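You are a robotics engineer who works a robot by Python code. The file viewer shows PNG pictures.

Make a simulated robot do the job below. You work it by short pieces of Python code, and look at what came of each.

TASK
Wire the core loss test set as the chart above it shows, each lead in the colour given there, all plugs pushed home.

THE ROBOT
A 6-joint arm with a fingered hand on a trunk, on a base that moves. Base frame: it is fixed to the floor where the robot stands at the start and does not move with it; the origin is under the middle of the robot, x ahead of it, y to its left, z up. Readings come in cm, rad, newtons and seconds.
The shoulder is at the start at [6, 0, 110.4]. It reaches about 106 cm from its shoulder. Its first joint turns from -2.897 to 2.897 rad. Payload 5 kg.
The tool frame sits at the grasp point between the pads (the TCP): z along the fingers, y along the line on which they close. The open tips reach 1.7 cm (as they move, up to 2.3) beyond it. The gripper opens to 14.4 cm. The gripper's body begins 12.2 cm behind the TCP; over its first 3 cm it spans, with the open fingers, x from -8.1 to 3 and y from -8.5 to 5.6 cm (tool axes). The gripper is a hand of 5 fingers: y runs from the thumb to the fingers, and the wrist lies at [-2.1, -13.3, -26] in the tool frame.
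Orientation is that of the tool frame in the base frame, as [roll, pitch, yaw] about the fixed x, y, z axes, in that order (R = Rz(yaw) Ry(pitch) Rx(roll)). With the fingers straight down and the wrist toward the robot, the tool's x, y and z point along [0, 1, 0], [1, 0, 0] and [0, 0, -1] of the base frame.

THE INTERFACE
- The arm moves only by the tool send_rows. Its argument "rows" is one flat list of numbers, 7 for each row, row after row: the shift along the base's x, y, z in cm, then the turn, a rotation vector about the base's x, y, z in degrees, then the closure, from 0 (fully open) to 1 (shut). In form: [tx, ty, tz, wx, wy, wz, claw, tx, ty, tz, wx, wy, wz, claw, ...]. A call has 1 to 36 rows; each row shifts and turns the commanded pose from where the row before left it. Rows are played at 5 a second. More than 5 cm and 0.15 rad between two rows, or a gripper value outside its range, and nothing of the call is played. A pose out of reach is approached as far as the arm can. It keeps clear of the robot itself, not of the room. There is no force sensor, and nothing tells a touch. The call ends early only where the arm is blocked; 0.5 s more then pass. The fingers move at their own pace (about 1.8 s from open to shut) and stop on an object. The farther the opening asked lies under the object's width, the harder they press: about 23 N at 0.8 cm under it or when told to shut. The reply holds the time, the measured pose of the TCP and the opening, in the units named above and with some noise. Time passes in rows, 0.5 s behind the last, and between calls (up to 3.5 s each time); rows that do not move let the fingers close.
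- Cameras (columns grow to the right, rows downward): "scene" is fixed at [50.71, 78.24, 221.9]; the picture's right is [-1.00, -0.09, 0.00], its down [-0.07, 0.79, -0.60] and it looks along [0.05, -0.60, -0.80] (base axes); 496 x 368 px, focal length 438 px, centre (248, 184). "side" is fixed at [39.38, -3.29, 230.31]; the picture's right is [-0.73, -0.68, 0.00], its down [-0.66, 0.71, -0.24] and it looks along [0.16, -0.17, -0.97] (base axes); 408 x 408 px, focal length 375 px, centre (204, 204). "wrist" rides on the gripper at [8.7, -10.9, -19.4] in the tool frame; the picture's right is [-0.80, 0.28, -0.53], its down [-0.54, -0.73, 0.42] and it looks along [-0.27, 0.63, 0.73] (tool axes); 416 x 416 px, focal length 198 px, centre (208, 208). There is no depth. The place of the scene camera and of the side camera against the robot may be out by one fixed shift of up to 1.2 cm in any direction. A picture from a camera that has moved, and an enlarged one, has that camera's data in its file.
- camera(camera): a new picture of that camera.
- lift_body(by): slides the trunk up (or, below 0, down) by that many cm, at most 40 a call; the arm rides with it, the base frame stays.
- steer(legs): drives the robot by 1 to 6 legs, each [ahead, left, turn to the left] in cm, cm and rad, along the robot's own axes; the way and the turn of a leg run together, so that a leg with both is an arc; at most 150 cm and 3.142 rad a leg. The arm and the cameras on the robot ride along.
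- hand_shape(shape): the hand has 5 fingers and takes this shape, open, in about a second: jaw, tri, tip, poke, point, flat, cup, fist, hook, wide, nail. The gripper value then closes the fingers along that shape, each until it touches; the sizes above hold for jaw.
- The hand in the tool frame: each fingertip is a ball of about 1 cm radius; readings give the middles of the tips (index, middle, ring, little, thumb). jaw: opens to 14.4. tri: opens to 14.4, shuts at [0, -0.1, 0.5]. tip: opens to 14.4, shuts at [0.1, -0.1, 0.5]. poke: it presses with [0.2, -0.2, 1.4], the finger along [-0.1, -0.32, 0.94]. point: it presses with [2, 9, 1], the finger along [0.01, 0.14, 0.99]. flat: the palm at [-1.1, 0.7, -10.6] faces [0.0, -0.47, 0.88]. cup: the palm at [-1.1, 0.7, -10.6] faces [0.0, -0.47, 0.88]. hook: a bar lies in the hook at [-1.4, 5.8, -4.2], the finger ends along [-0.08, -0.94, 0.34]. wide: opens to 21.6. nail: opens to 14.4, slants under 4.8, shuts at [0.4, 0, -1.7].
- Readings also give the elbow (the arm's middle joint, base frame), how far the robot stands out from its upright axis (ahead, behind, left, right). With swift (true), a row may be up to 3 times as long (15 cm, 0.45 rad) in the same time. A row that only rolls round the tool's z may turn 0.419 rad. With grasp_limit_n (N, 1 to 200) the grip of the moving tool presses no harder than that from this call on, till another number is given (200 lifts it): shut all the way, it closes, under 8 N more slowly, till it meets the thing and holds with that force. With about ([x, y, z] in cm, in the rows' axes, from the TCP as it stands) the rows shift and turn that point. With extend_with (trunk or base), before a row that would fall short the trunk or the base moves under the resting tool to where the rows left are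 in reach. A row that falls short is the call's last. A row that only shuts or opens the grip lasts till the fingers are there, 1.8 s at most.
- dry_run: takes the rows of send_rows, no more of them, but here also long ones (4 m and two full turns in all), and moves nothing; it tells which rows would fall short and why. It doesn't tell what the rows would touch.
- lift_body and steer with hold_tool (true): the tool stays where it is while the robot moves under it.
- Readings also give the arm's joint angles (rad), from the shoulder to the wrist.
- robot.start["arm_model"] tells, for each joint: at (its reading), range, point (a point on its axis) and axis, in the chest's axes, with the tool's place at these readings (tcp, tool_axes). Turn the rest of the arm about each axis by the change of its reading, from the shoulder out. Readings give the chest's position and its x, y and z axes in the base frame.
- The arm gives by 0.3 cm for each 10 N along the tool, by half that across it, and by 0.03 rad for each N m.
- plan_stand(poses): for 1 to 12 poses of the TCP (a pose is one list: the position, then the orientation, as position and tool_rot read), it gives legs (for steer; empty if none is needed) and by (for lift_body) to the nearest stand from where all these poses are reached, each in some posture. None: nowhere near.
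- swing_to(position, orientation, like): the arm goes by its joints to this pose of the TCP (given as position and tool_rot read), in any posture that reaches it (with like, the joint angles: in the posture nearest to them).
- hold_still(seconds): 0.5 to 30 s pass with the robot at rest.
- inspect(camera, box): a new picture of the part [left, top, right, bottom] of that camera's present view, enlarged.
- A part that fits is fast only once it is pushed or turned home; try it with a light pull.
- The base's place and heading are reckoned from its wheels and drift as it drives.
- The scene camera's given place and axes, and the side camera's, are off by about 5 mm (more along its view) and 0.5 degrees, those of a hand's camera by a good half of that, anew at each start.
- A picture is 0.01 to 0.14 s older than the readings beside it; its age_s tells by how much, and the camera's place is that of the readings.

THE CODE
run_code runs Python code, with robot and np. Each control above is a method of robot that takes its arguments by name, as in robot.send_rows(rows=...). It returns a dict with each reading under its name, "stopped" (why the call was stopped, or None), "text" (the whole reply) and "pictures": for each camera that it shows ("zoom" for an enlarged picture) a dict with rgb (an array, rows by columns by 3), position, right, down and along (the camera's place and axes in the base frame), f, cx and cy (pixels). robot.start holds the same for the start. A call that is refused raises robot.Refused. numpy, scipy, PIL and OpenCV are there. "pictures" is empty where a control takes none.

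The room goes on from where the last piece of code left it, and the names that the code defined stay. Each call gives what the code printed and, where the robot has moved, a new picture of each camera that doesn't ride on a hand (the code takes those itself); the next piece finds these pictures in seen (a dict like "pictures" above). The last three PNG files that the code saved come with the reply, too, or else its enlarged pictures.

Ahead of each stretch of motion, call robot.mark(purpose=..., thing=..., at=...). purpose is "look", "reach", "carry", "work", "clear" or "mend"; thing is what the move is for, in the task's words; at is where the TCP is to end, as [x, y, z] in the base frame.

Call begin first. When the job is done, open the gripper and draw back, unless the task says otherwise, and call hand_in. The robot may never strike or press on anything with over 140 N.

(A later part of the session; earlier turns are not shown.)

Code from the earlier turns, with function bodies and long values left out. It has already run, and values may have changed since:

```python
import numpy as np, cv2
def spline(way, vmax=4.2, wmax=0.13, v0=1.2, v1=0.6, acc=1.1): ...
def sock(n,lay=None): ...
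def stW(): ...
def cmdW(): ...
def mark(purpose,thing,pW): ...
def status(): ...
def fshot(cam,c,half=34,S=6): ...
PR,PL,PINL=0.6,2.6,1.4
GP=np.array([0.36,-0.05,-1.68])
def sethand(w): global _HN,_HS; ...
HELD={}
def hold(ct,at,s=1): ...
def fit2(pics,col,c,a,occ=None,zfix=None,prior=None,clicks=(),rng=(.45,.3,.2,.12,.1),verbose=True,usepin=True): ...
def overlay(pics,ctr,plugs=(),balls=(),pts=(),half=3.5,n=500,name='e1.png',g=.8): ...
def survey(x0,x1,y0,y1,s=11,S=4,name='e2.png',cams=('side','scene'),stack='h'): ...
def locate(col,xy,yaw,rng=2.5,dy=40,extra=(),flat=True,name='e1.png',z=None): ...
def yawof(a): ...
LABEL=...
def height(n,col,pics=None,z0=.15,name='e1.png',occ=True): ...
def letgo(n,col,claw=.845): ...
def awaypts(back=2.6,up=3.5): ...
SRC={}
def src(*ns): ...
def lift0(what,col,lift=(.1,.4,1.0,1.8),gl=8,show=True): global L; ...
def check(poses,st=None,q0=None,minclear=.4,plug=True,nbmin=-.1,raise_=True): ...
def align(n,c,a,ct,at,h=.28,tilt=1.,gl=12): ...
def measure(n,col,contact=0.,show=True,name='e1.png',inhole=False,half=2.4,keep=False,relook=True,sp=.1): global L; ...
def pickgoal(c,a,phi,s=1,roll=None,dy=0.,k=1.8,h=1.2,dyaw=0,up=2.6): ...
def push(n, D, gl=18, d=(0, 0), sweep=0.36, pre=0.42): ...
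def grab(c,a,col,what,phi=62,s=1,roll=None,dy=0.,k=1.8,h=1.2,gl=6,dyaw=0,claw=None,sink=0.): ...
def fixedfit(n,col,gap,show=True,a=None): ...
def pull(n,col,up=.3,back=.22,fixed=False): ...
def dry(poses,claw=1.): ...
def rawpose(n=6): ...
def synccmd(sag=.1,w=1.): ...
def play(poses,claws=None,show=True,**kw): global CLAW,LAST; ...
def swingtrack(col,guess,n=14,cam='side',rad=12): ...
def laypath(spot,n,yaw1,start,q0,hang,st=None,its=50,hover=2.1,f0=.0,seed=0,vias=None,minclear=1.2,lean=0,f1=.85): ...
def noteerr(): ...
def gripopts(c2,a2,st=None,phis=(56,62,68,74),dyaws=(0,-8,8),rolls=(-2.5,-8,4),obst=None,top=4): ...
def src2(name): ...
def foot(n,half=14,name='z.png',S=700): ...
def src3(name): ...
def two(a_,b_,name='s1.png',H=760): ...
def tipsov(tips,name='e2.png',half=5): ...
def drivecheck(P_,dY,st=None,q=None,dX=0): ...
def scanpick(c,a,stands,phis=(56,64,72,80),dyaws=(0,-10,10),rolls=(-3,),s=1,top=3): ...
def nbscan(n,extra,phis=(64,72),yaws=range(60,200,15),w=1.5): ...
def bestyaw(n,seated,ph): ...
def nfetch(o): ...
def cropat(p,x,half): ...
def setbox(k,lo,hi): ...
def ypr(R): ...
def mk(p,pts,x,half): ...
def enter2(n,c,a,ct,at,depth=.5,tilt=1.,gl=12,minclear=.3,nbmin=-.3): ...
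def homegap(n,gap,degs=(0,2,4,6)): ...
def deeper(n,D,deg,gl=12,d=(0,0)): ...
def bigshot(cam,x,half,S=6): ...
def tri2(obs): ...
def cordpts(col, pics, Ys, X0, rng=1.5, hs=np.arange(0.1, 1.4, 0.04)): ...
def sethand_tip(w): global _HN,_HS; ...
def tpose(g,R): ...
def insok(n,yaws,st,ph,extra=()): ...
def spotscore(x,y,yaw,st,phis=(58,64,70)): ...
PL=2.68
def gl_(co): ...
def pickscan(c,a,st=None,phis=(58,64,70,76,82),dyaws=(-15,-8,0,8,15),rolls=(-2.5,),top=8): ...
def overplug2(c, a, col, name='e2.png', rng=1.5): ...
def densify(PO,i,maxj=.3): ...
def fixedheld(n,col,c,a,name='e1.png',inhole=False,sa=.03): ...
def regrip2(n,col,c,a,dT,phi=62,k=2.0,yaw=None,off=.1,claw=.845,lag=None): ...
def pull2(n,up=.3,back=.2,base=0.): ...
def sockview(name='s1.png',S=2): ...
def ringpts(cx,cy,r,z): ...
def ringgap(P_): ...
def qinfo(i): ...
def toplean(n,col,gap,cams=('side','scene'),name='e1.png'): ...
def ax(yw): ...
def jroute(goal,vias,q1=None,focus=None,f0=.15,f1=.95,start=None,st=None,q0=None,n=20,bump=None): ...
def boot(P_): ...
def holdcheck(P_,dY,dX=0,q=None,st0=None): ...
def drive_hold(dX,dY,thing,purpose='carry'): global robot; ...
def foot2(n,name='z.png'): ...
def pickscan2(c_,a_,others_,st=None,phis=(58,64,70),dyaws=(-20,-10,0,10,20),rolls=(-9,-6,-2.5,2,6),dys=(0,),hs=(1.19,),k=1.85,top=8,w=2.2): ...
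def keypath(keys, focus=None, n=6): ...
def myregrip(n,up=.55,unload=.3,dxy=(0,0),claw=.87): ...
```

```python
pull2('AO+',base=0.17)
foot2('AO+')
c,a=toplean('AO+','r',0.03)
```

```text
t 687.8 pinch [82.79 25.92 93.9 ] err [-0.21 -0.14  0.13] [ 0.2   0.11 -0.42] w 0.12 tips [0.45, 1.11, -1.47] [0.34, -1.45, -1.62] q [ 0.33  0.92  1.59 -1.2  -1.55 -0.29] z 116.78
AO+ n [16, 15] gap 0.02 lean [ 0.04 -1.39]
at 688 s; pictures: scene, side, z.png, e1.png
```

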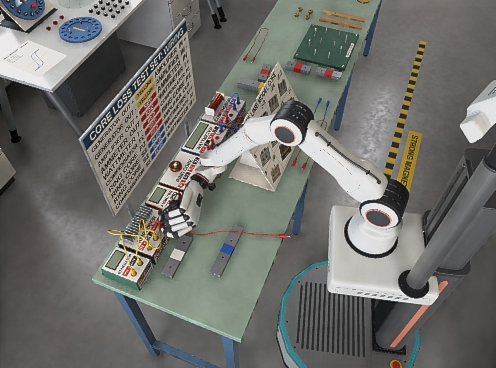

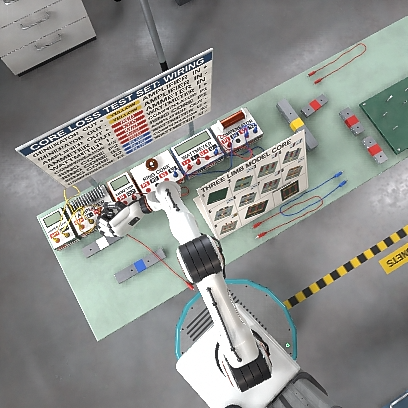

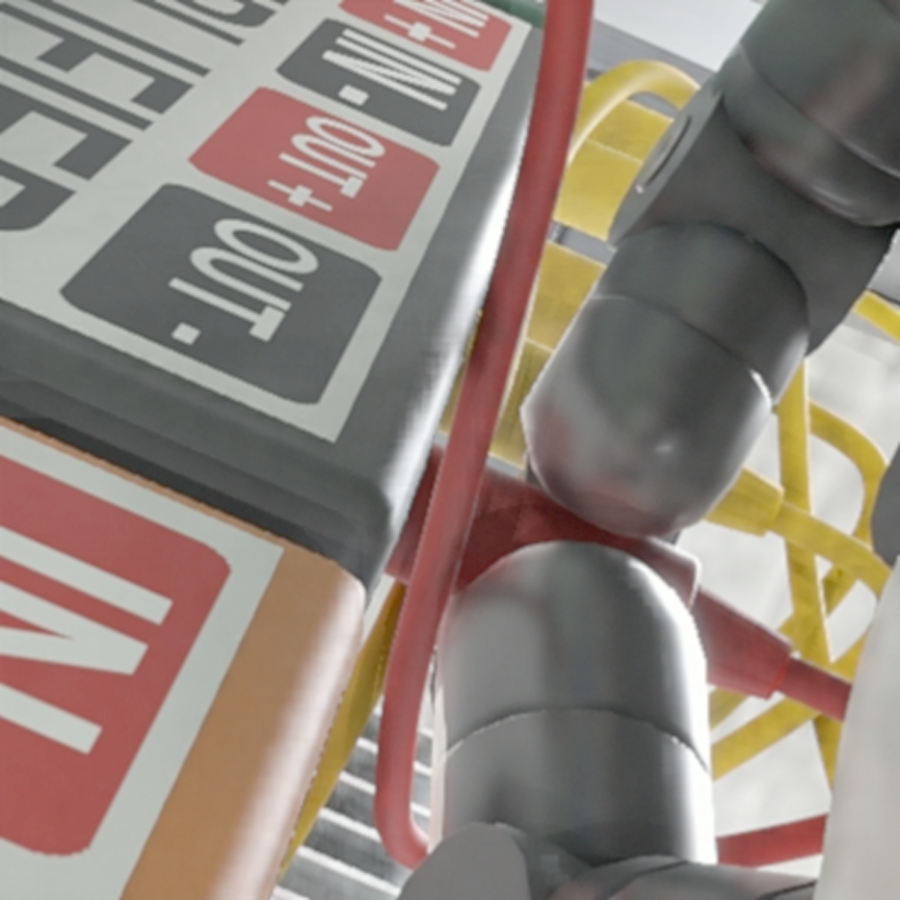

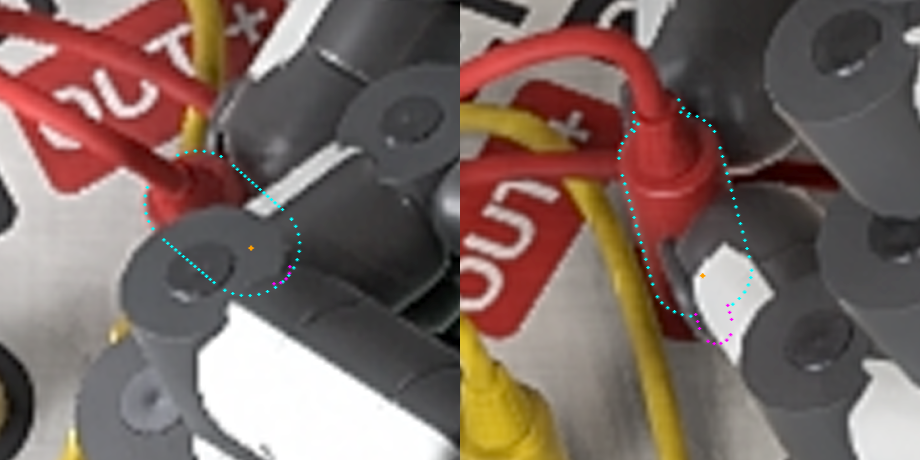

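```python
letgo('AO+','r');status()
survey(38,66,0,24,s=24,S=6)
cF,aF=locate('r',(43,10.8),197,flat=False)
```

```text
t 690.6 pinch [82.84 25.88 93.78] err [-0.15 -0.18  0.09] [ 0.12  0.19 -0.48] w 2.24 tips [0.36, 2.2, -1.51] [0.33, -2.4, -1.72] q [ 0.33  0.93  1.59 -1.2  -1.55 -0.29] z 116.79
plug c [43.16 10.11 85.69] yaw -160.9 pitch 7.1 n [0, 78] inl 78 tip sd [0.15 0.62 1.07] ang sd [1.62 2.61]
at 691 s; pictures: scene, side, e2.png, e1.png
```

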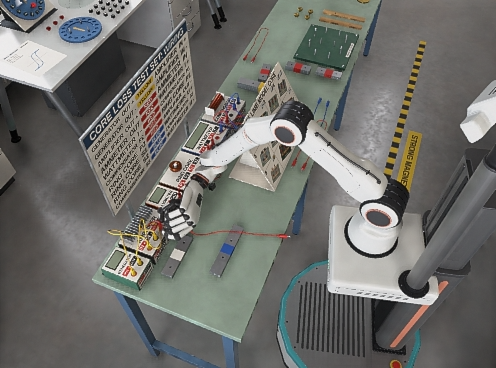

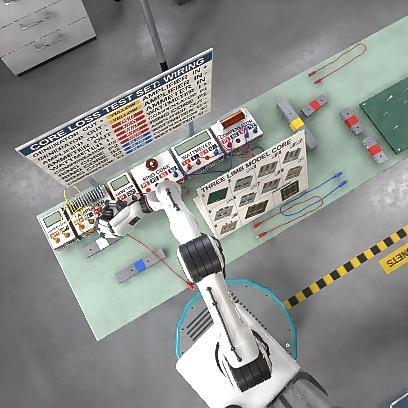

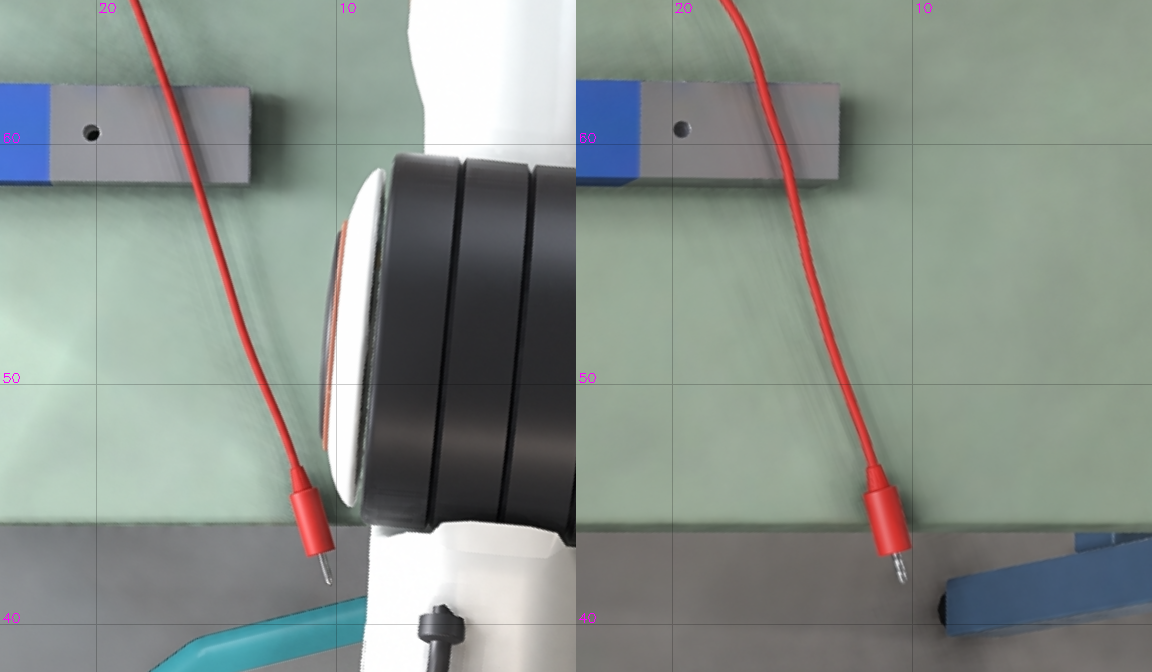

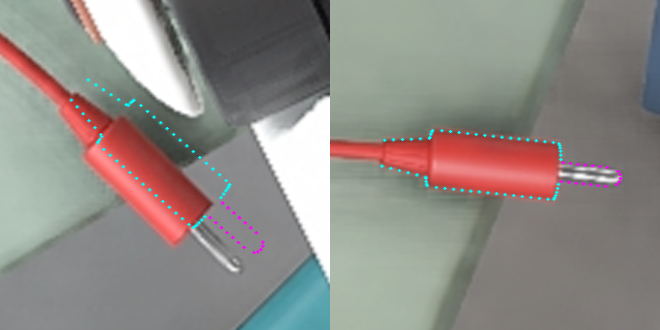

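```python
c0=np.array([43.0,10.7,86.65]);a0=ax(197)
pcs=[fshot('side',c0-a0,half=9),fshot('scene',c0-a0,half=9)]
rr=fit2(pcs,'r',c0,a0,occ=False);cF,aF=rr[0],rr[1]
overlay(pcs,cF-aF,plugs=[(cF,aF)],half=3.5,n=400)
sethand(2.2);_=pickscan(cF,aF,phis=(58,64,70),dyaws=(-10,0,10),top=5)
sethand(2.2);insok('MI',[130,135,140,145,150,160],stW(),70)
```

```text
Traceback (most recent call last):
  File "code428", line 3, in <module>
    rr=fit2(pcs,'r',c0,a0,occ=False);cF,aF=rr[0],rr[1]
TypeError: 'bool' object is not subscriptable
at 691 s; pictures: 2843_zoom.png, 2844_zoom.png
```

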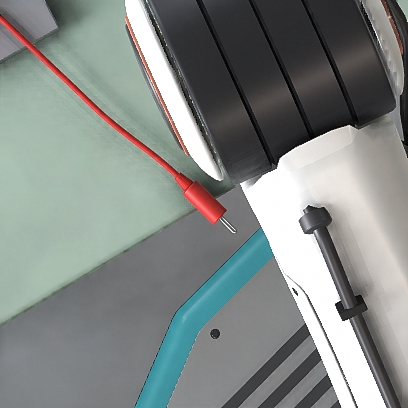

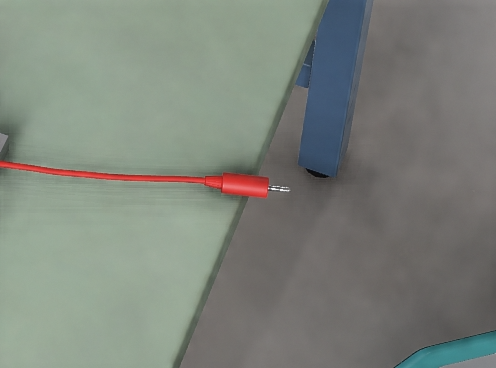

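```python
rr=fit2(pcs,'r',c0,a0);cF,aF=rr[0],rr[1]
overlay(pcs,cF-aF,plugs=[(cF,aF)],half=3.5,n=400)
sethand(2.2);_=pickscan(cF,aF,phis=(58,64,70),dyaws=(-10,0,10),top=5)
sethand(.5);insok('MI',[130,135,140,145,150,160],stW(),70)
```

```text
plug c [42.98 10.62 86.59] yaw -163.8 pitch 1.9 n [77, 75] inl 152 tip sd [0.01 0.02 0.04] ang sd [0.32 0.78]
(1.46, 64, 0, -2.5, '3.8 fore-card', 'inst 21.9 nb 23.8 lim 0.49 man 13')
(1.42, 58, 0, -2.5, '3.5 fore-card', 'inst 20.4 nb 22.4 lim 0.56 man 13')
(1.34, 70, 0, -2.5, '4.7 fore-card', 'inst 23.5 nb 25.4 lim 0.42 man 13')
(1.26, 64, -10, -2.5, '2.8 fore-card', 'inst 22.8 nb 25.0 lim 0.44 man 13')
(1.26, 64, 10, -2.5, '5.1 palm-table', 'inst 21.4 nb 22.9 lim 0.53 man 13')
MI st 6 130: l0.54 m11 c2.2 cam-bl nb0.7 | 135: l0.49 m11 c2.1 cam-bl nb0.8 | 140: l0.45 m11 c2.1 cam-bl nb0.8 | 145: l0.42 m11 c2.1 cam-bl nb0.8 | 150: l0.40 m11 c2.1 cam-bl nb0.8 | 160: l0.39 m11 c2.2 cam-bl nb0.9
at 691 s; pictures: e1.png
```

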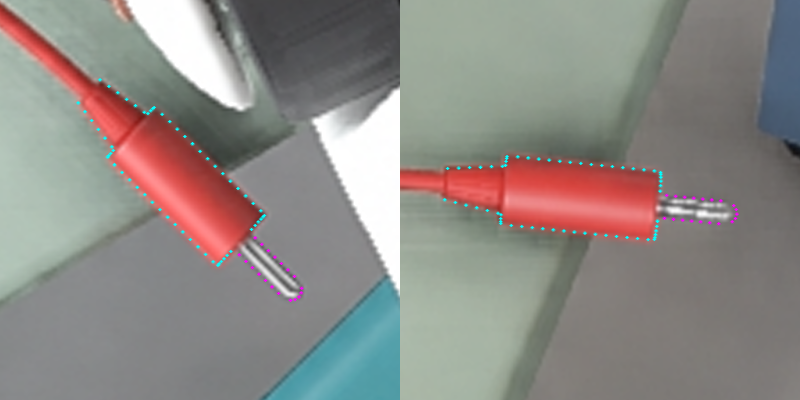

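```python
sethand(2.2);cF[2]=86.66;aF=ax(yawof(aF))
goal=pickgoal(cF,aF,66,1,-2.5,0,1.85,1.19,0,up=2.8)[0]
aw=awaypts(2.2,4.2);gg=goal[0]+goal[1]@GP
way=jroute(goal,aw+[[70,21,103],gg+[5,2,7]],f0=.1,f1=.85,n=26)
PO=spline([cmdW()]+way,v1=.5);i=check(PO,plug=False,raise_=False);print(np.round(np.array(i['qs'])[::3],2));dry(PO,.845)
if i['clear'][0]>1.5 and i['lim']>.15:
    mark('reach','red lead, free plug',goal[0])
    play(PO,.845)
    _=height('AO+','r',name='e3.png')
    c,a=overplug2(cF,aF,'r')
```

```text
n 21 lim 0.45 man 11.5 jump 0.16 clear 1.4 fore-card@3 seated 1.1 plug 9.0
[[ 0.34  0.9   1.62 -1.21 -1.56 -0.29]
 [ 0.38  0.67  1.73 -1.36 -1.61  0.05]
 [ 0.39  0.54  1.79 -1.56 -1.67  0.5 ]
 [ 0.38  0.49  1.81 -1.73 -1.72  0.9 ]
 [ 0.35  0.47  1.86 -1.91 -1.73  1.24]
 [ 0.33  0.46  1.97 -2.12 -1.65  1.49]
 [ 0.36  0.51  2.09 -2.22 -1.48  1.38]]
every row is in reach
fingertips at the last pose, as now bent (base frame): [[47.5, 0.0, 90.1], [50.9, -3.0, 94.1], [53.6, -3.7, 94.2], [55.3, -3.9, 94.4], [47.5, -4.5, 90.1]]
at 691 s; pictures: scene, side
```

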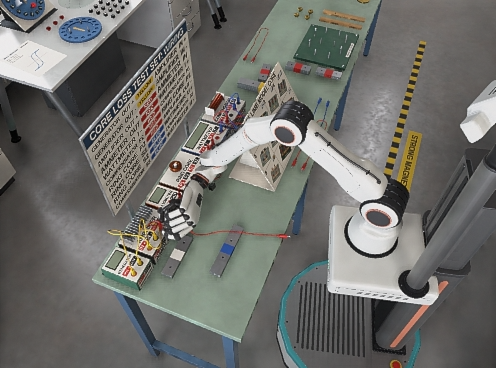

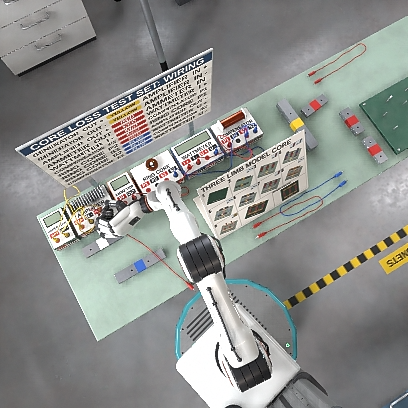

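```python
aw=awaypts(1.6,4.6)
way=jroute(goal,aw+[[72,25,106],gg+[5,3.5,7.5]],f0=.08,f1=.85,n=26)
PO=spline([cmdW()]+way,v1=.5);i=check(PO,plug=False,raise_=False);dry(PO,.845)
if i['clear'][0]>1.9 and i['lim']>.15:
    mark('reach','red lead, free plug',goal[0])
    play(PO,.845)
    _=height('AO+','r',name='e3.png')
    c,a=overplug2(cF,aF,'r')
```

```text
n 21 lim 0.45 man 11.4 jump 0.18 clear 2.3 fore-card@1 seated 0.9 plug 9.0
every row is in reach
fingertips at the last pose, as now bent (base frame): [[47.5, 0.0, 90.1], [50.9, -3.0, 94.1], [53.6, -3.7, 94.2], [55.3, -3.9, 94.4], [47.5, -4.5, 90.1]]
t 695.2 pinch [44.55 10.69 90.2 ] err [-0.21 -0.46  0.15] [-0.35  0.04 -0.08] w 2.24 tips [0.36, 2.2, -1.51] [0.29, -2.34, -1.83] q [ 0.39  0.53  2.12 -2.25 -1.42  1.33] z 116.75
AO+ gap -0.01 sd 0.05 lean [ 0.64 -0.73] n [18, 21]
plug c [43.4  10.88 86.68] yaw -162.5 pitch -0.5 n [54] inl 49 tip sd [0.01 0.02 0.03] ang sd [0.36 0.55]
offset [0.42 0.26 0.02] dyaw 1.3
at 695 s; pictures: scene, side, e3.png, e2.png
```

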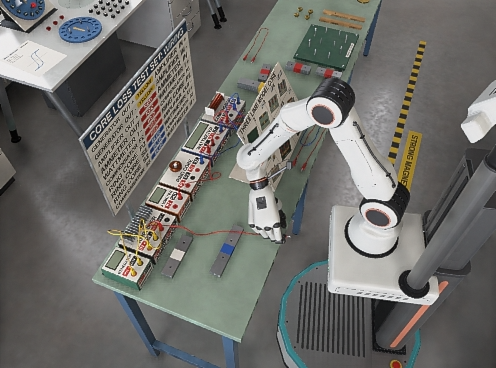

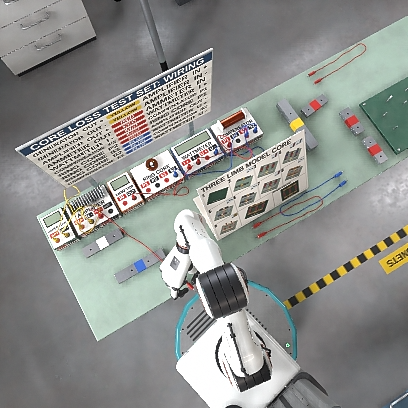

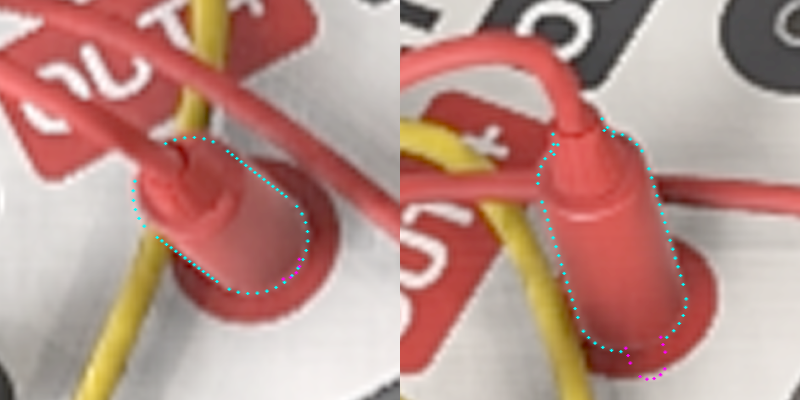

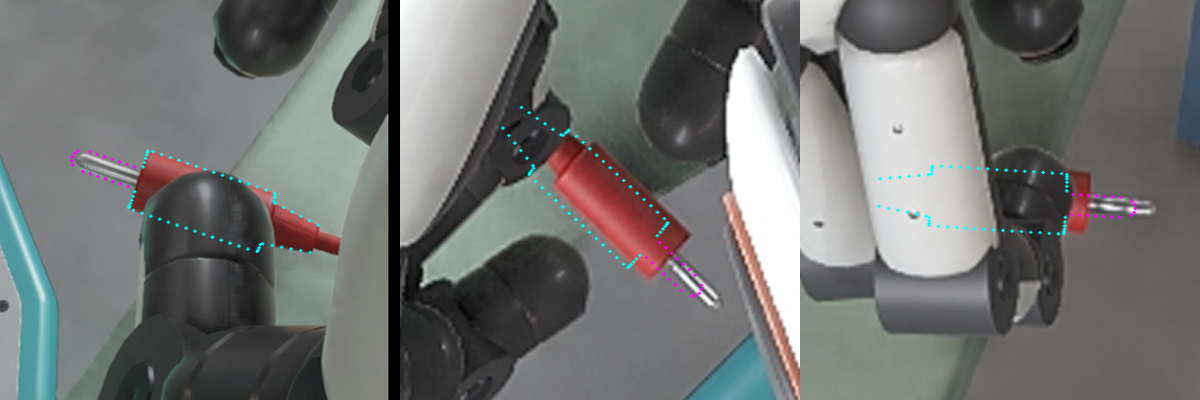

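```python
THG='red lead, free plug'
w_=grab(c,a,'r',THG,phi=66,s=1,roll=-2.5,dy=0,k=1.92,h=1.22,gl=6,dyaw=0,claw=.845)
lift0(THG,'r')
```

```text
clear (np.float64(4.3), 'fore', 'card', 2) lim 0.47
t 697.7 pinch [45.03 11.3  87.47] err [-0.2  -0.16  0.17] [-0.33 -0.02 -0.33] w 0.43 tips [0.49, 1.05, -1.61] [0.36, -1.65, -1.76] q [ 0.36  0.61  2.09 -2.26 -1.37  1.29] z 116.75
t 699.1 pinch [45.11 11.01 89.32] err [-0.12 -0.45  0.22] [-0.33 -0.02 -0.33] w 0.44 tips [0.49, 1.05, -1.61] [0.36, -1.65, -1.76] q [ 0.37  0.56  2.1  -2.25 -1.41  1.32] z 116.75
plug c [43.12 10.39 88.45] yaw -160.6 pitch -1.7 n [50, 2, 45] inl 95 tip sd [0.02 0.05 0.08] ang sd [0.36 0.61]
in hand: front [ 1.85 -0.3  -0.31] phi 67.8 side -1.9 grip at -1.90 offset [-0.27 -0.18  0.65]
at 699 s; pictures: scene, side, e1.png
```

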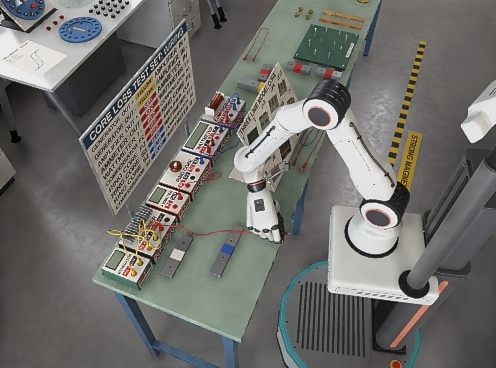

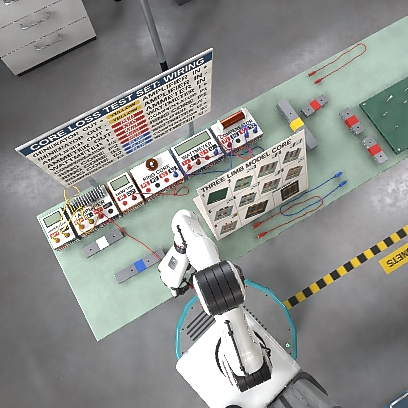

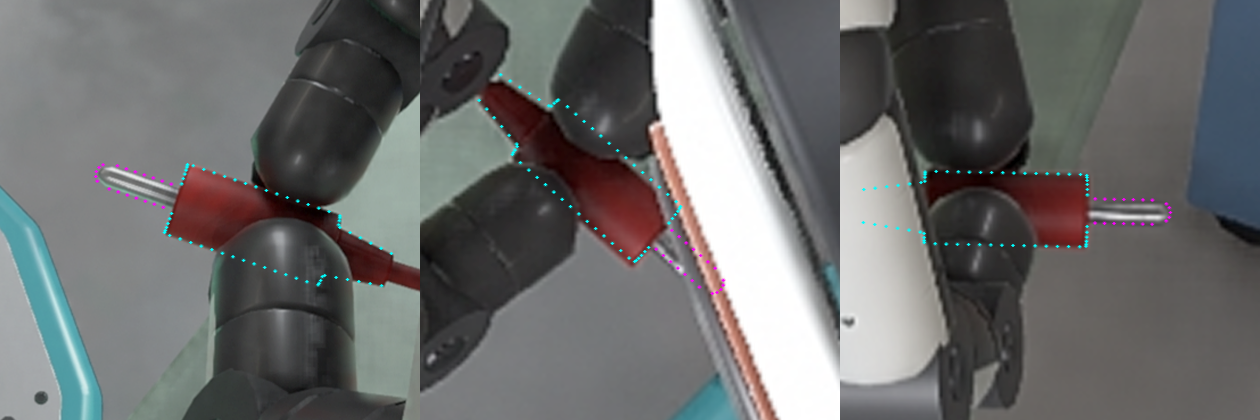

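```python
hold(np.array([1.85,-.3,-.38]),np.array([np.sin(np.radians(69)),0,np.cos(np.radians(69))]))
sethand(.5);so=sock('MI');fr=cmdW()[0]+cmdW()[1]@HELD['ct'];print(ypr(cmdW()[1]))
keys=[(fr,197,-1),([46.5,10.3,96],193,8),([56,9.5,105],178,30),([67,10,107.5],160,55),([76,12.5,104.5],147,76),([81,15.6,98],141,88),(so+[.3,.1,2.4],140,90)]
way=keypath(keys)
PO=spline([cmdW()]+way,vmax=3.2,v0=.8,v1=.4,acc=.7,wmax=.12);i=check(PO,raise_=False);print(np.round(np.array(i['qs'])[::2],2));dry(PO)
```

```text
(197, -3, -2)
n 24 lim 0.21 man 3.5 jump 0.71 clear 3.7 index-fins@23 seated 1.7 plug 1.0
[[ 0.35  0.53  2.12 -2.26 -1.38  1.31]
 [ 0.38  0.39  2.16 -2.23 -1.4   1.32]
 [ 0.43  0.23  2.17 -2.16 -1.44  1.32]
 [ 0.48  0.11  2.16 -2.08 -1.42  1.3 ]
 [ 0.5   0.01  2.18 -2.01 -1.27  1.22]
 [ 0.48 -0.06  2.23 -1.94 -1.02  1.07]
 [ 0.4  -0.09  2.29 -1.81 -0.71  0.84]
 [ 0.27 -0.05  2.35 -1.25 -0.39  0.18]
 [ 0.1   0.12  2.34  0.08 -0.49 -1.02]
 [-0.04  0.36  2.28  0.56 -0.86 -1.24]
 [-0.09  0.52  2.19  0.68 -1.   -1.25]
 [-0.1   0.6   2.13  0.72 -1.04 -1.24]]
every row is in reach
fingertips at the last pose, as now bent (base frame): [[87.1, -7.8, 96.3], [83.2, -4.2, 100.1], [82.7, -4.3, 102.6], [82.5, -4.2, 104.4], [84.7, -9.0, 96.6]]
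at 699 s; pictures: scene, side
```

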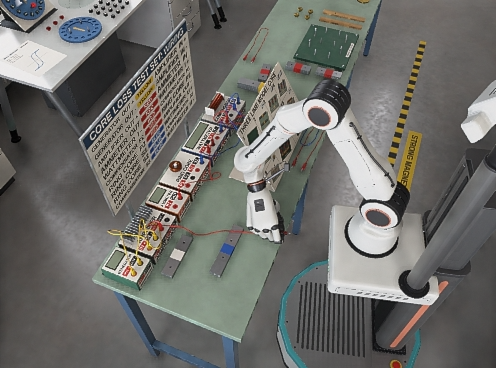

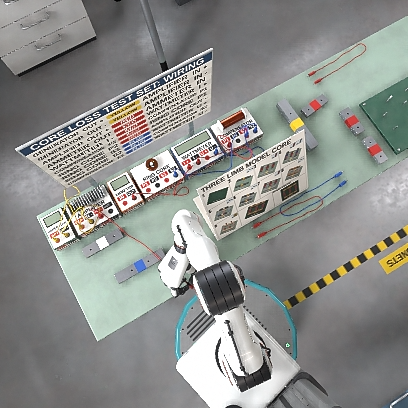

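```python
keys=[(fr,197,-2),([46.5,10.8,96],196,11),([56,10.5,105],191,43),([67,11,108],182,74),([75.5,13,106],160,90),([80.8,15.6,99],142,90),(so+[.3,.1,2.4],140,90)]
way=keypath(keys)
PO=spline([cmdW()]+way,vmax=3.2,v0=.8,v1=.4,acc=.7,wmax=.12);i=check(PO,raise_=False);print(np.round(np.array(i['qs'])[::2],2));dry(PO)
if i['clear'][0]>2 and i['jump']<.36 and i['lim']>.12:
    mark('carry','red lead to '+LABEL['MI'],PO[-1][0])
    play(PO,1.0,grasp_limit_n=10)
    pA=fshot('side',[80,17,92],half=42,S=5);pB=fshot('scene',[80,17,92],half=42,S=5)
    two(pA['rgb'],pB['rgb'])
    r_=measure('MI','r');foot2('MI')
```

```text
n 26 lim 0.08 man 7.6 jump 0.34 clear 3.7 index-fins@25 seated 1.7 plug 1.0
[[ 0.35  0.52  2.12 -2.26 -1.38  1.32]
 [ 0.36  0.38  2.17 -2.23 -1.4   1.3 ]
 [ 0.41  0.19  2.21 -2.16 -1.41  1.21]
 [ 0.47  0.05  2.23 -2.06 -1.39  1.07]
 [ 0.51 -0.03  2.26 -1.93 -1.31  0.87]
 [ 0.54 -0.07  2.31 -1.77 -1.21  0.6 ]
 [ 0.54 -0.07  2.37 -1.52 -1.1   0.27]
 [ 0.47 -0.03  2.43 -1.14 -0.96 -0.15]
 [ 0.31  0.05  2.48 -0.55 -0.88 -0.64]
 [ 0.09  0.19  2.41  0.1  -0.87 -1.05]
 [-0.05  0.39  2.28  0.58 -0.97 -1.24]
 [-0.09  0.52  2.18  0.69 -1.02 -1.25]
 [-0.1   0.6   2.12  0.72 -1.04 -1.25]]
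every row is in reach
fingertips at the last pose, as now bent (base frame): [[87.1, -7.8, 96.3], [83.2, -4.2, 100.1], [82.7, -4.3, 102.6], [82.5, -4.2, 104.4], [84.7, -9.0, 96.6]]
at 699 s; pictures: scene, side
```

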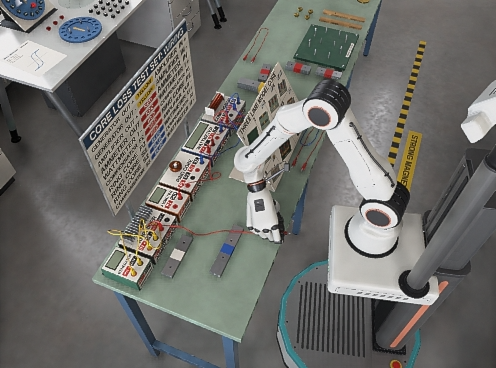

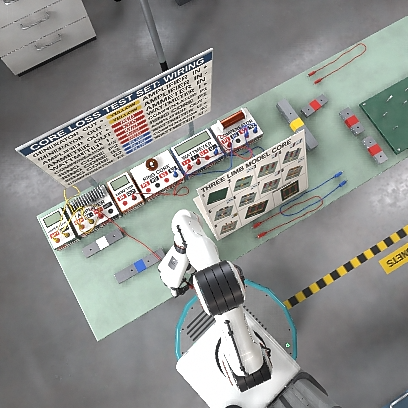

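```python
keys=[(fr,197,-2),([46.5,10.8,96],196,11),([56.5,10.5,105],191,40),([68.5,11,108],182,68),([77.5,13,106],163,84),([81.3,15.6,99.5],143,90),(so+[.3,.1,2.4],140,90)]
way=keypath(keys)
PO=spline([cmdW()]+way,vmax=3.2,v0=.8,v1=.4,acc=.7,wmax=.11);i=check(PO,raise_=False);dry(PO)
if i['clear'][0]>2 and i['jump']<.42 and i['lim']>.12:
    mark('carry','red lead to '+LABEL['MI'],PO[-1][0])
    play(PO,1.0,grasp_limit_n=10)
    pA=fshot('side',[80,17,92],half=42,S=5);pB=fshot('scene',[80,17,92],half=42,S=5)
    two(pA['rgb'],pB['rgb'])
    r_=measure('MI','r');foot2('MI')
```

```text
n 26 lim 0.22 man 6.9 jump 0.36 clear 3.7 index-fins@25 seated 1.7 plug 1.0
every row is in reach
fingertips at the last pose, as now bent (base frame): [[87.1, -7.8, 96.3], [83.2, -4.2, 100.1], [82.7, -4.4, 102.6], [82.5, -4.2, 104.4], [84.7, -9.1, 96.6]]
t 704.6 pinch [83.18 17.38 96.58] err [-0.1  -0.37  0.2 ] [ 0.24  0.2  -0.27] w 0.31 tips [0.52, 1.0, -1.55] [0.36, -1.65, -1.76] q [-0.1   0.61  2.12  0.72 -1.04 -1.24] z 116.82
sockets 4 / 4 dvW [-0.11  0.32  0.12] [ 0.04 -0.16  0.18] med 0.7
n [61, 14, 0] inl 70 dw [-0.04 -0.01 -0.  ] | in hand [ 1.88 -0.29 -0.41] phi 70.0 side -1.2 moved tip [ 0.03 -0.02 -0.06] | tip-sock [0.11 0.52 1.16] sd [0.09 0.02] gap 2.56 lean [1.41 0.24]
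at 705 s; pictures: scene, side, s1.png, e1.png, z.png
```

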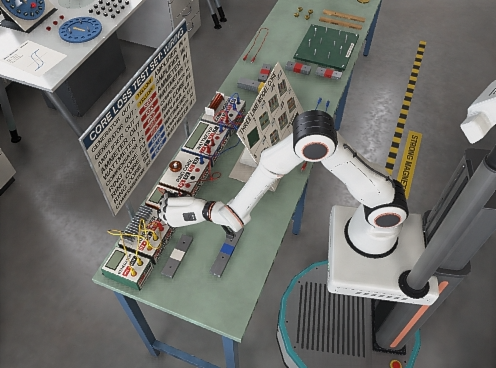

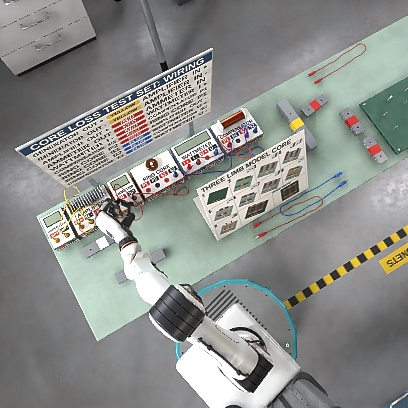

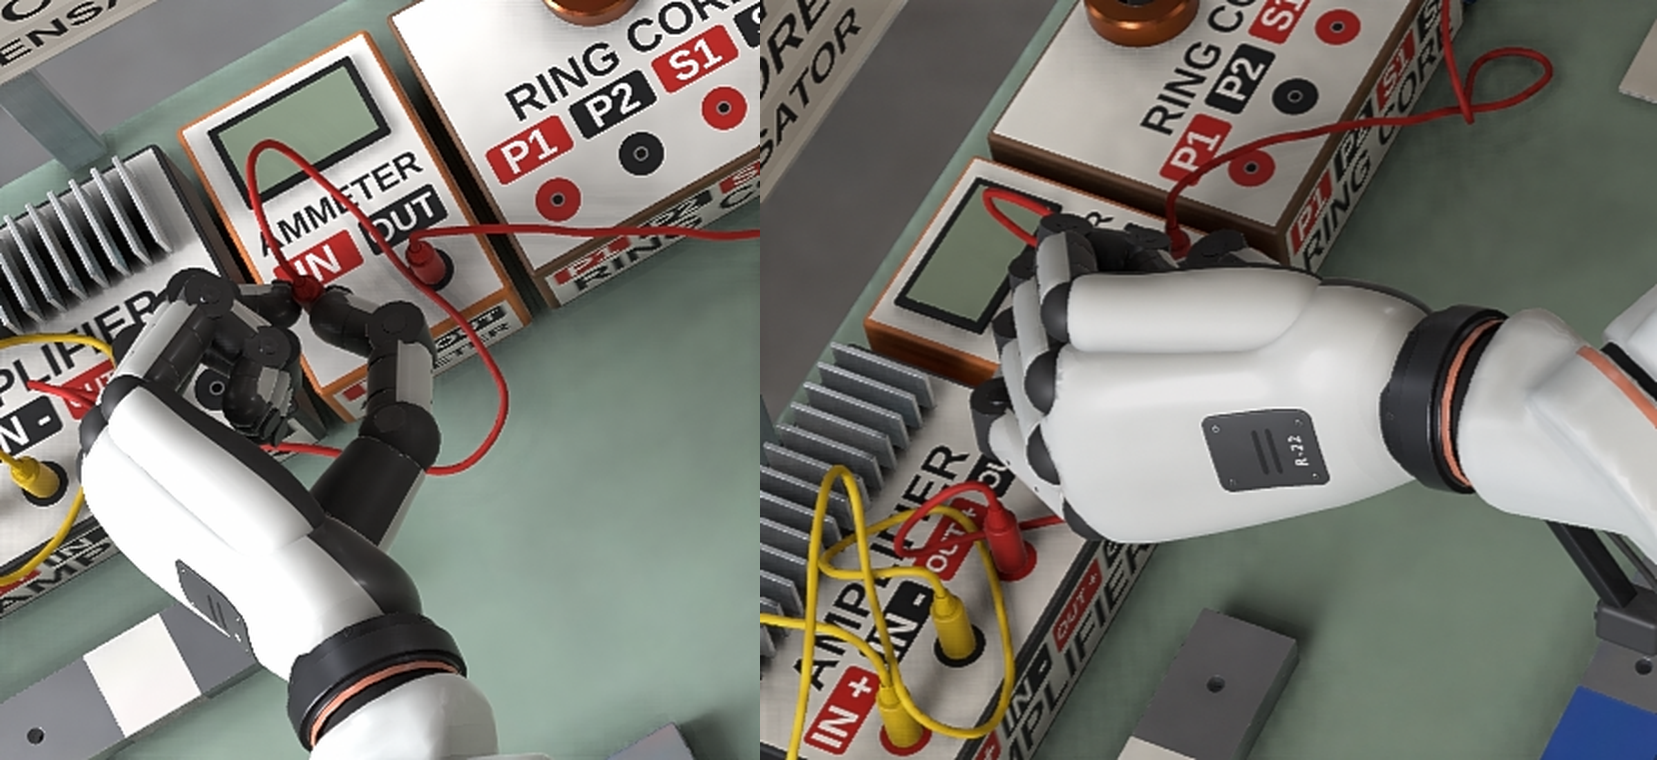

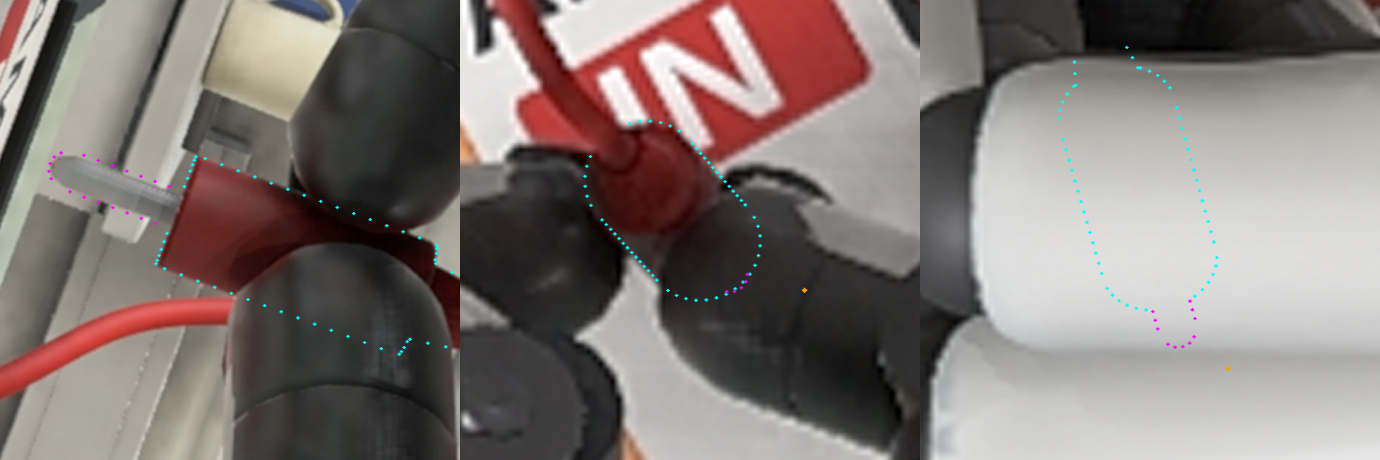

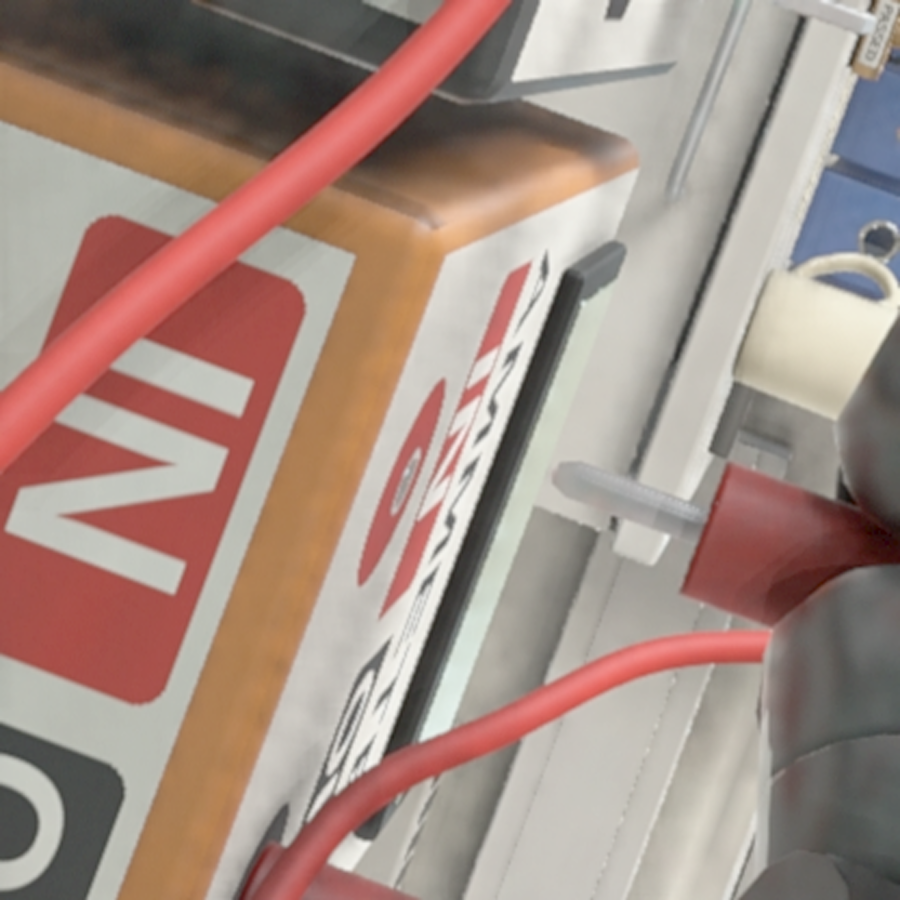

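```python
c,a,ct,at=r_
align('MI',c,a,ct,at,h=.35)
r_=measure('MI','r');foot2('MI')
```

```text
n 3 lim 0.44 man 10.7 jump 0.02 clear 3.5 index-fins@0 seated 1.7 plug 9.0
t 705.7 pinch [82.92 16.85 95.85] err [-0.18 -0.39  0.28] [ 0.18  0.06 -0.59] w 0.31 tips [0.52, 1.0, -1.55] [0.36, -1.65, -1.76] q [-0.09  0.63  2.13  0.72 -1.11 -1.19] z 116.82
sockets 1 / 1 dvW [0.02 0.19 0.09] [-0.04 -0.11  0.26] med 0.6
n [59, 12, 0] inl 66 dw [-0.13  0.04 -0.01] | in hand [ 1.9  -0.27 -0.46] phi 70.4 side -0.7 moved tip [ 0.03  0.03 -0.05] | tip-sock [0.01 0.   0.3 ] sd [0.1  0.03] gap 1.70 lean [-0.03 -0.56]
at 706 s; pictures: scene, side, e1.png, z.png
```

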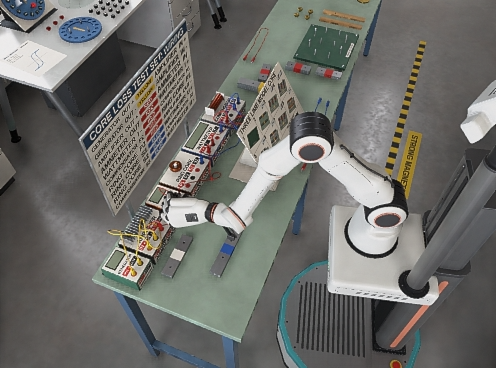

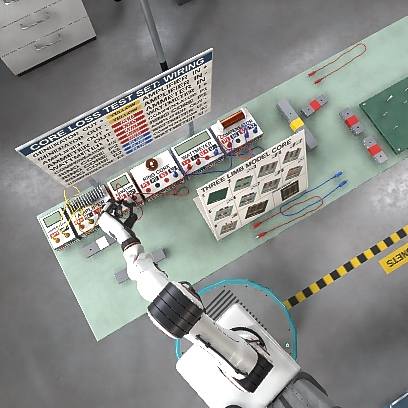

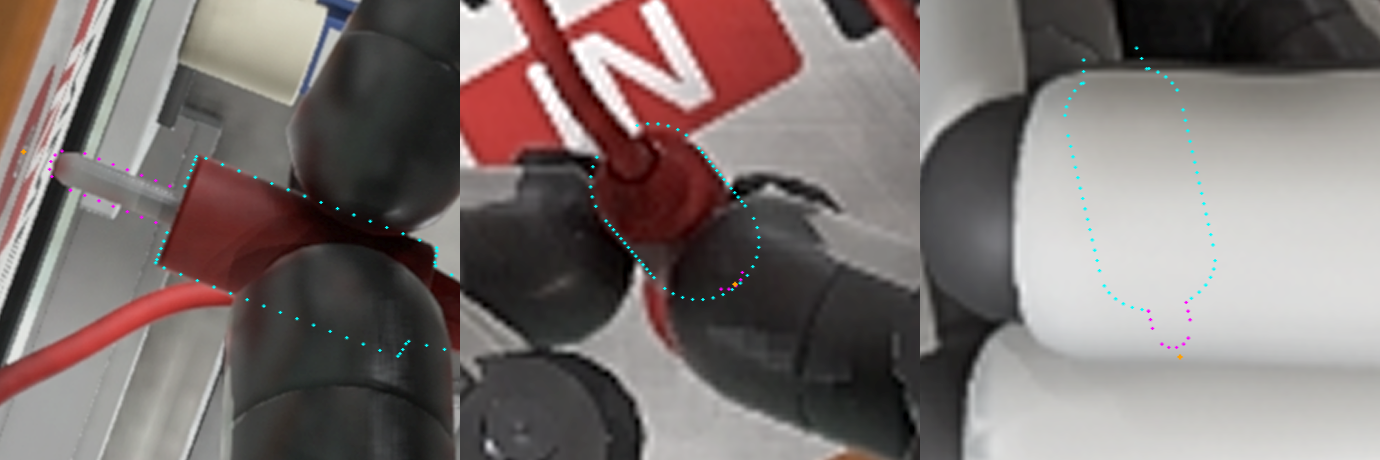

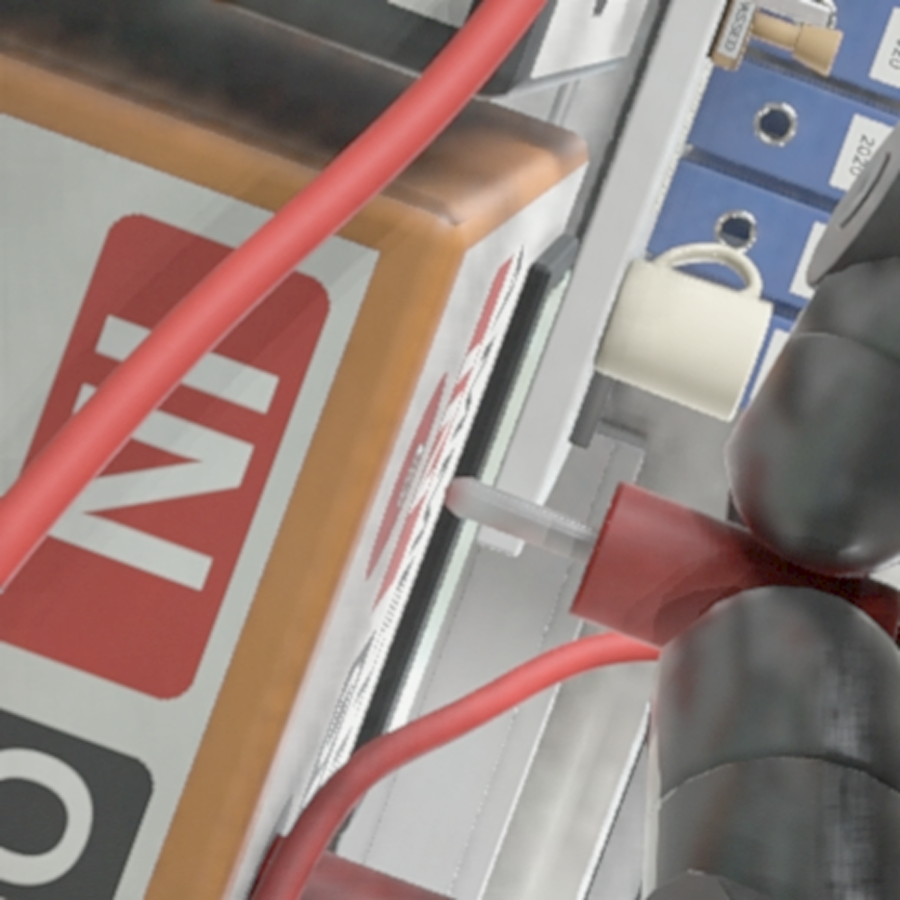

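```python
src('look');src('plane');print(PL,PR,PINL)
def proj(p,X):
    d=np.atleast_2d(X)-p['position'];z=d@p['along'];return np.c_[p['cx']+p['f']*(d@p['right'])/z,p['cy']+p['f']*(d@p['down'])/z]
c,a,ct,at=r_
pS=fshot('side',c,half=8);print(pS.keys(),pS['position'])
```

```text
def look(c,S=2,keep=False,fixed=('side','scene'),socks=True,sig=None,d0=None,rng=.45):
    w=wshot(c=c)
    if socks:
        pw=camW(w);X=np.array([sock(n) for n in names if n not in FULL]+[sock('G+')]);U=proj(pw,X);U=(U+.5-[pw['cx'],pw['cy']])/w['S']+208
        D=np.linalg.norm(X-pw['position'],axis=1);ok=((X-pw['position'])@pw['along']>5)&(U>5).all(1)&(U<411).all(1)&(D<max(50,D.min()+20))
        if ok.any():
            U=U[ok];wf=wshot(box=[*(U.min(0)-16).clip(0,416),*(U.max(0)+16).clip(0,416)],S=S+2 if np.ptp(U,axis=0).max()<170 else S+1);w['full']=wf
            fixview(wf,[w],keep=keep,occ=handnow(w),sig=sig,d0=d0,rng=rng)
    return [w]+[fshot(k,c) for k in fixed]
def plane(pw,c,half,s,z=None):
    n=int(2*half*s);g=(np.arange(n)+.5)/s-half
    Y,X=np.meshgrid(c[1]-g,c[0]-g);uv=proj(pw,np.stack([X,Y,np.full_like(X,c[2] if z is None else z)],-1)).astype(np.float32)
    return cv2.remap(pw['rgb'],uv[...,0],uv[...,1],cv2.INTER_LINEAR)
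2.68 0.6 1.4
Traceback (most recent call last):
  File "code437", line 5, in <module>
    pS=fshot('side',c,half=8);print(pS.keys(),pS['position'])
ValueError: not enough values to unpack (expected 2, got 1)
at 706 s; pictures: none, as the robot has not moved
```

```python
import gc,types,dis
print([f for f in gc.get_objects() if isinstance(f,types.FunctionType) and f.__name__=='proj'])
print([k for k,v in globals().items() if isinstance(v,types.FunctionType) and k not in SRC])
for nme in ['crop','dots','fshot','camW','shot']:src(nme)
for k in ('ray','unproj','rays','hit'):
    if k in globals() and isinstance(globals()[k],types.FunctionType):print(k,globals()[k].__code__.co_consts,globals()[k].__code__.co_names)
import linecache;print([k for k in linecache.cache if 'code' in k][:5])
```

```text
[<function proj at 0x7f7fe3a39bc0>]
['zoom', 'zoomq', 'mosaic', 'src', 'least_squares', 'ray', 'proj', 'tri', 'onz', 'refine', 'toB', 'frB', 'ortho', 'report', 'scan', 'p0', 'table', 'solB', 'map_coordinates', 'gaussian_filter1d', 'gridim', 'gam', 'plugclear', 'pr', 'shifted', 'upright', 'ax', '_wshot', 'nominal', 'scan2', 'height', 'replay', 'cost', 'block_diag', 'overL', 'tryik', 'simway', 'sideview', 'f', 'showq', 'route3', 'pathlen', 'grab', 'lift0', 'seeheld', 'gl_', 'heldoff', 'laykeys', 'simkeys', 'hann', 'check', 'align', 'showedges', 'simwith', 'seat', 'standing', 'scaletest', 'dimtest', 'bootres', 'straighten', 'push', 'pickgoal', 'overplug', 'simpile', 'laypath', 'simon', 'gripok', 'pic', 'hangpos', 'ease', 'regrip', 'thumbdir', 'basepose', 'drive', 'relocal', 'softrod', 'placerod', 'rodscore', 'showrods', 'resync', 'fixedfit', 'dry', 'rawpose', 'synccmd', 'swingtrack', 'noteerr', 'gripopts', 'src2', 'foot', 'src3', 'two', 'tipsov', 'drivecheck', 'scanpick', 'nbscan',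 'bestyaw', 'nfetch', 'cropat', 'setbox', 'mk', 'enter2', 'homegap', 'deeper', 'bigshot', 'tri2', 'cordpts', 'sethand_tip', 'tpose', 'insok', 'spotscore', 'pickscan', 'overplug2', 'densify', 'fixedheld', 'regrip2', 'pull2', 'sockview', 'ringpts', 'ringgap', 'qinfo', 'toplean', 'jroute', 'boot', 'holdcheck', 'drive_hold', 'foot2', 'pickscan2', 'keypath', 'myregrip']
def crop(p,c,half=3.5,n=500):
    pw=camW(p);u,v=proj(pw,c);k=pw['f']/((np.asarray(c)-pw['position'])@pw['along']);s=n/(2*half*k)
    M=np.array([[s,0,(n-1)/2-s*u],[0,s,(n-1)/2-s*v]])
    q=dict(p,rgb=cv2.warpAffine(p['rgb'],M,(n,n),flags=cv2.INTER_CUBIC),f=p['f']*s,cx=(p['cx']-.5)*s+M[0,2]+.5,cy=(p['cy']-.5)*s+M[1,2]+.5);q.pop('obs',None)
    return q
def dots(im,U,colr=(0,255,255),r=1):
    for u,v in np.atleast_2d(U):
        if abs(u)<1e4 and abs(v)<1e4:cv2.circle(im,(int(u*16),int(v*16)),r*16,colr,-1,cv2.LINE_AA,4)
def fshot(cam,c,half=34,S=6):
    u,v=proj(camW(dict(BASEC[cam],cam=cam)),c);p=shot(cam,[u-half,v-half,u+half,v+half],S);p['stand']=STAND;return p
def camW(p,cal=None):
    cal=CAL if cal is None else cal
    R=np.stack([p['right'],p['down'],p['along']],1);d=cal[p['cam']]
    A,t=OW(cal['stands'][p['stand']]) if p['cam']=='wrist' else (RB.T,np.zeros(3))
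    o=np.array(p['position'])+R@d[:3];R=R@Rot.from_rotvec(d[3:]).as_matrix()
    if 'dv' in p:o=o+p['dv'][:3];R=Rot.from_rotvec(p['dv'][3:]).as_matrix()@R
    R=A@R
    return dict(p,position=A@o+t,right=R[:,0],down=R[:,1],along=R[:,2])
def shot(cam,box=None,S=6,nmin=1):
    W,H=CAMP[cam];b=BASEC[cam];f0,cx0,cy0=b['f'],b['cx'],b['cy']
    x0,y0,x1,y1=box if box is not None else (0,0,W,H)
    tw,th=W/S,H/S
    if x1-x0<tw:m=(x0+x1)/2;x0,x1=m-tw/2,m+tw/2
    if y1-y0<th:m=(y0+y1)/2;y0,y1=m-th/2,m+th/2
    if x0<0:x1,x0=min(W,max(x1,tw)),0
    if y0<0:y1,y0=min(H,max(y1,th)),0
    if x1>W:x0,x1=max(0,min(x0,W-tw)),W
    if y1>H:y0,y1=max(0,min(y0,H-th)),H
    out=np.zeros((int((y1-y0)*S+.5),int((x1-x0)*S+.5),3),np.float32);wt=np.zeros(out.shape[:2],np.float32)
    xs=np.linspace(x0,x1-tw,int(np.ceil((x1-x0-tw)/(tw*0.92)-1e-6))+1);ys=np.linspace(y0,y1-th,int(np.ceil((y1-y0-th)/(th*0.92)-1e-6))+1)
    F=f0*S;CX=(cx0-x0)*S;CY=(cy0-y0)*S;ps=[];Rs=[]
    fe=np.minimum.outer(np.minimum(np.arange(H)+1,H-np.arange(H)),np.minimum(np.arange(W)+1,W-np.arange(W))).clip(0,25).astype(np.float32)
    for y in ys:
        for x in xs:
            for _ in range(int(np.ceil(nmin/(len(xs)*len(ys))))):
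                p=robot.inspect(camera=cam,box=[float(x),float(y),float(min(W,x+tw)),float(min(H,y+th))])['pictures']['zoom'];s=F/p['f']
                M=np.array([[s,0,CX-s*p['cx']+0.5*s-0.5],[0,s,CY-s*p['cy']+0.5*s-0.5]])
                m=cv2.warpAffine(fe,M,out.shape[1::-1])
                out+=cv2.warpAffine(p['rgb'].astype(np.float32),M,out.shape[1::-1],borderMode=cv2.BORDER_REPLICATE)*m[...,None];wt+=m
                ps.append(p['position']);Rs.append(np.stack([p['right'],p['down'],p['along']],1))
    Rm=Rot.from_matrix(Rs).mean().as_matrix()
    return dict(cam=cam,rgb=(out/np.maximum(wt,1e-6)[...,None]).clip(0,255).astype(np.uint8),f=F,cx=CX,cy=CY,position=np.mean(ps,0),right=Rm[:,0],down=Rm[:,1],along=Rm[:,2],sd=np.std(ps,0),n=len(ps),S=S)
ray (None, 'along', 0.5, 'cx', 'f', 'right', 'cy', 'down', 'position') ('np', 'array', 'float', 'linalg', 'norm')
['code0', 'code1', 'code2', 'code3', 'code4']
at 706 s; pictures: none, as the robot has not moved
```

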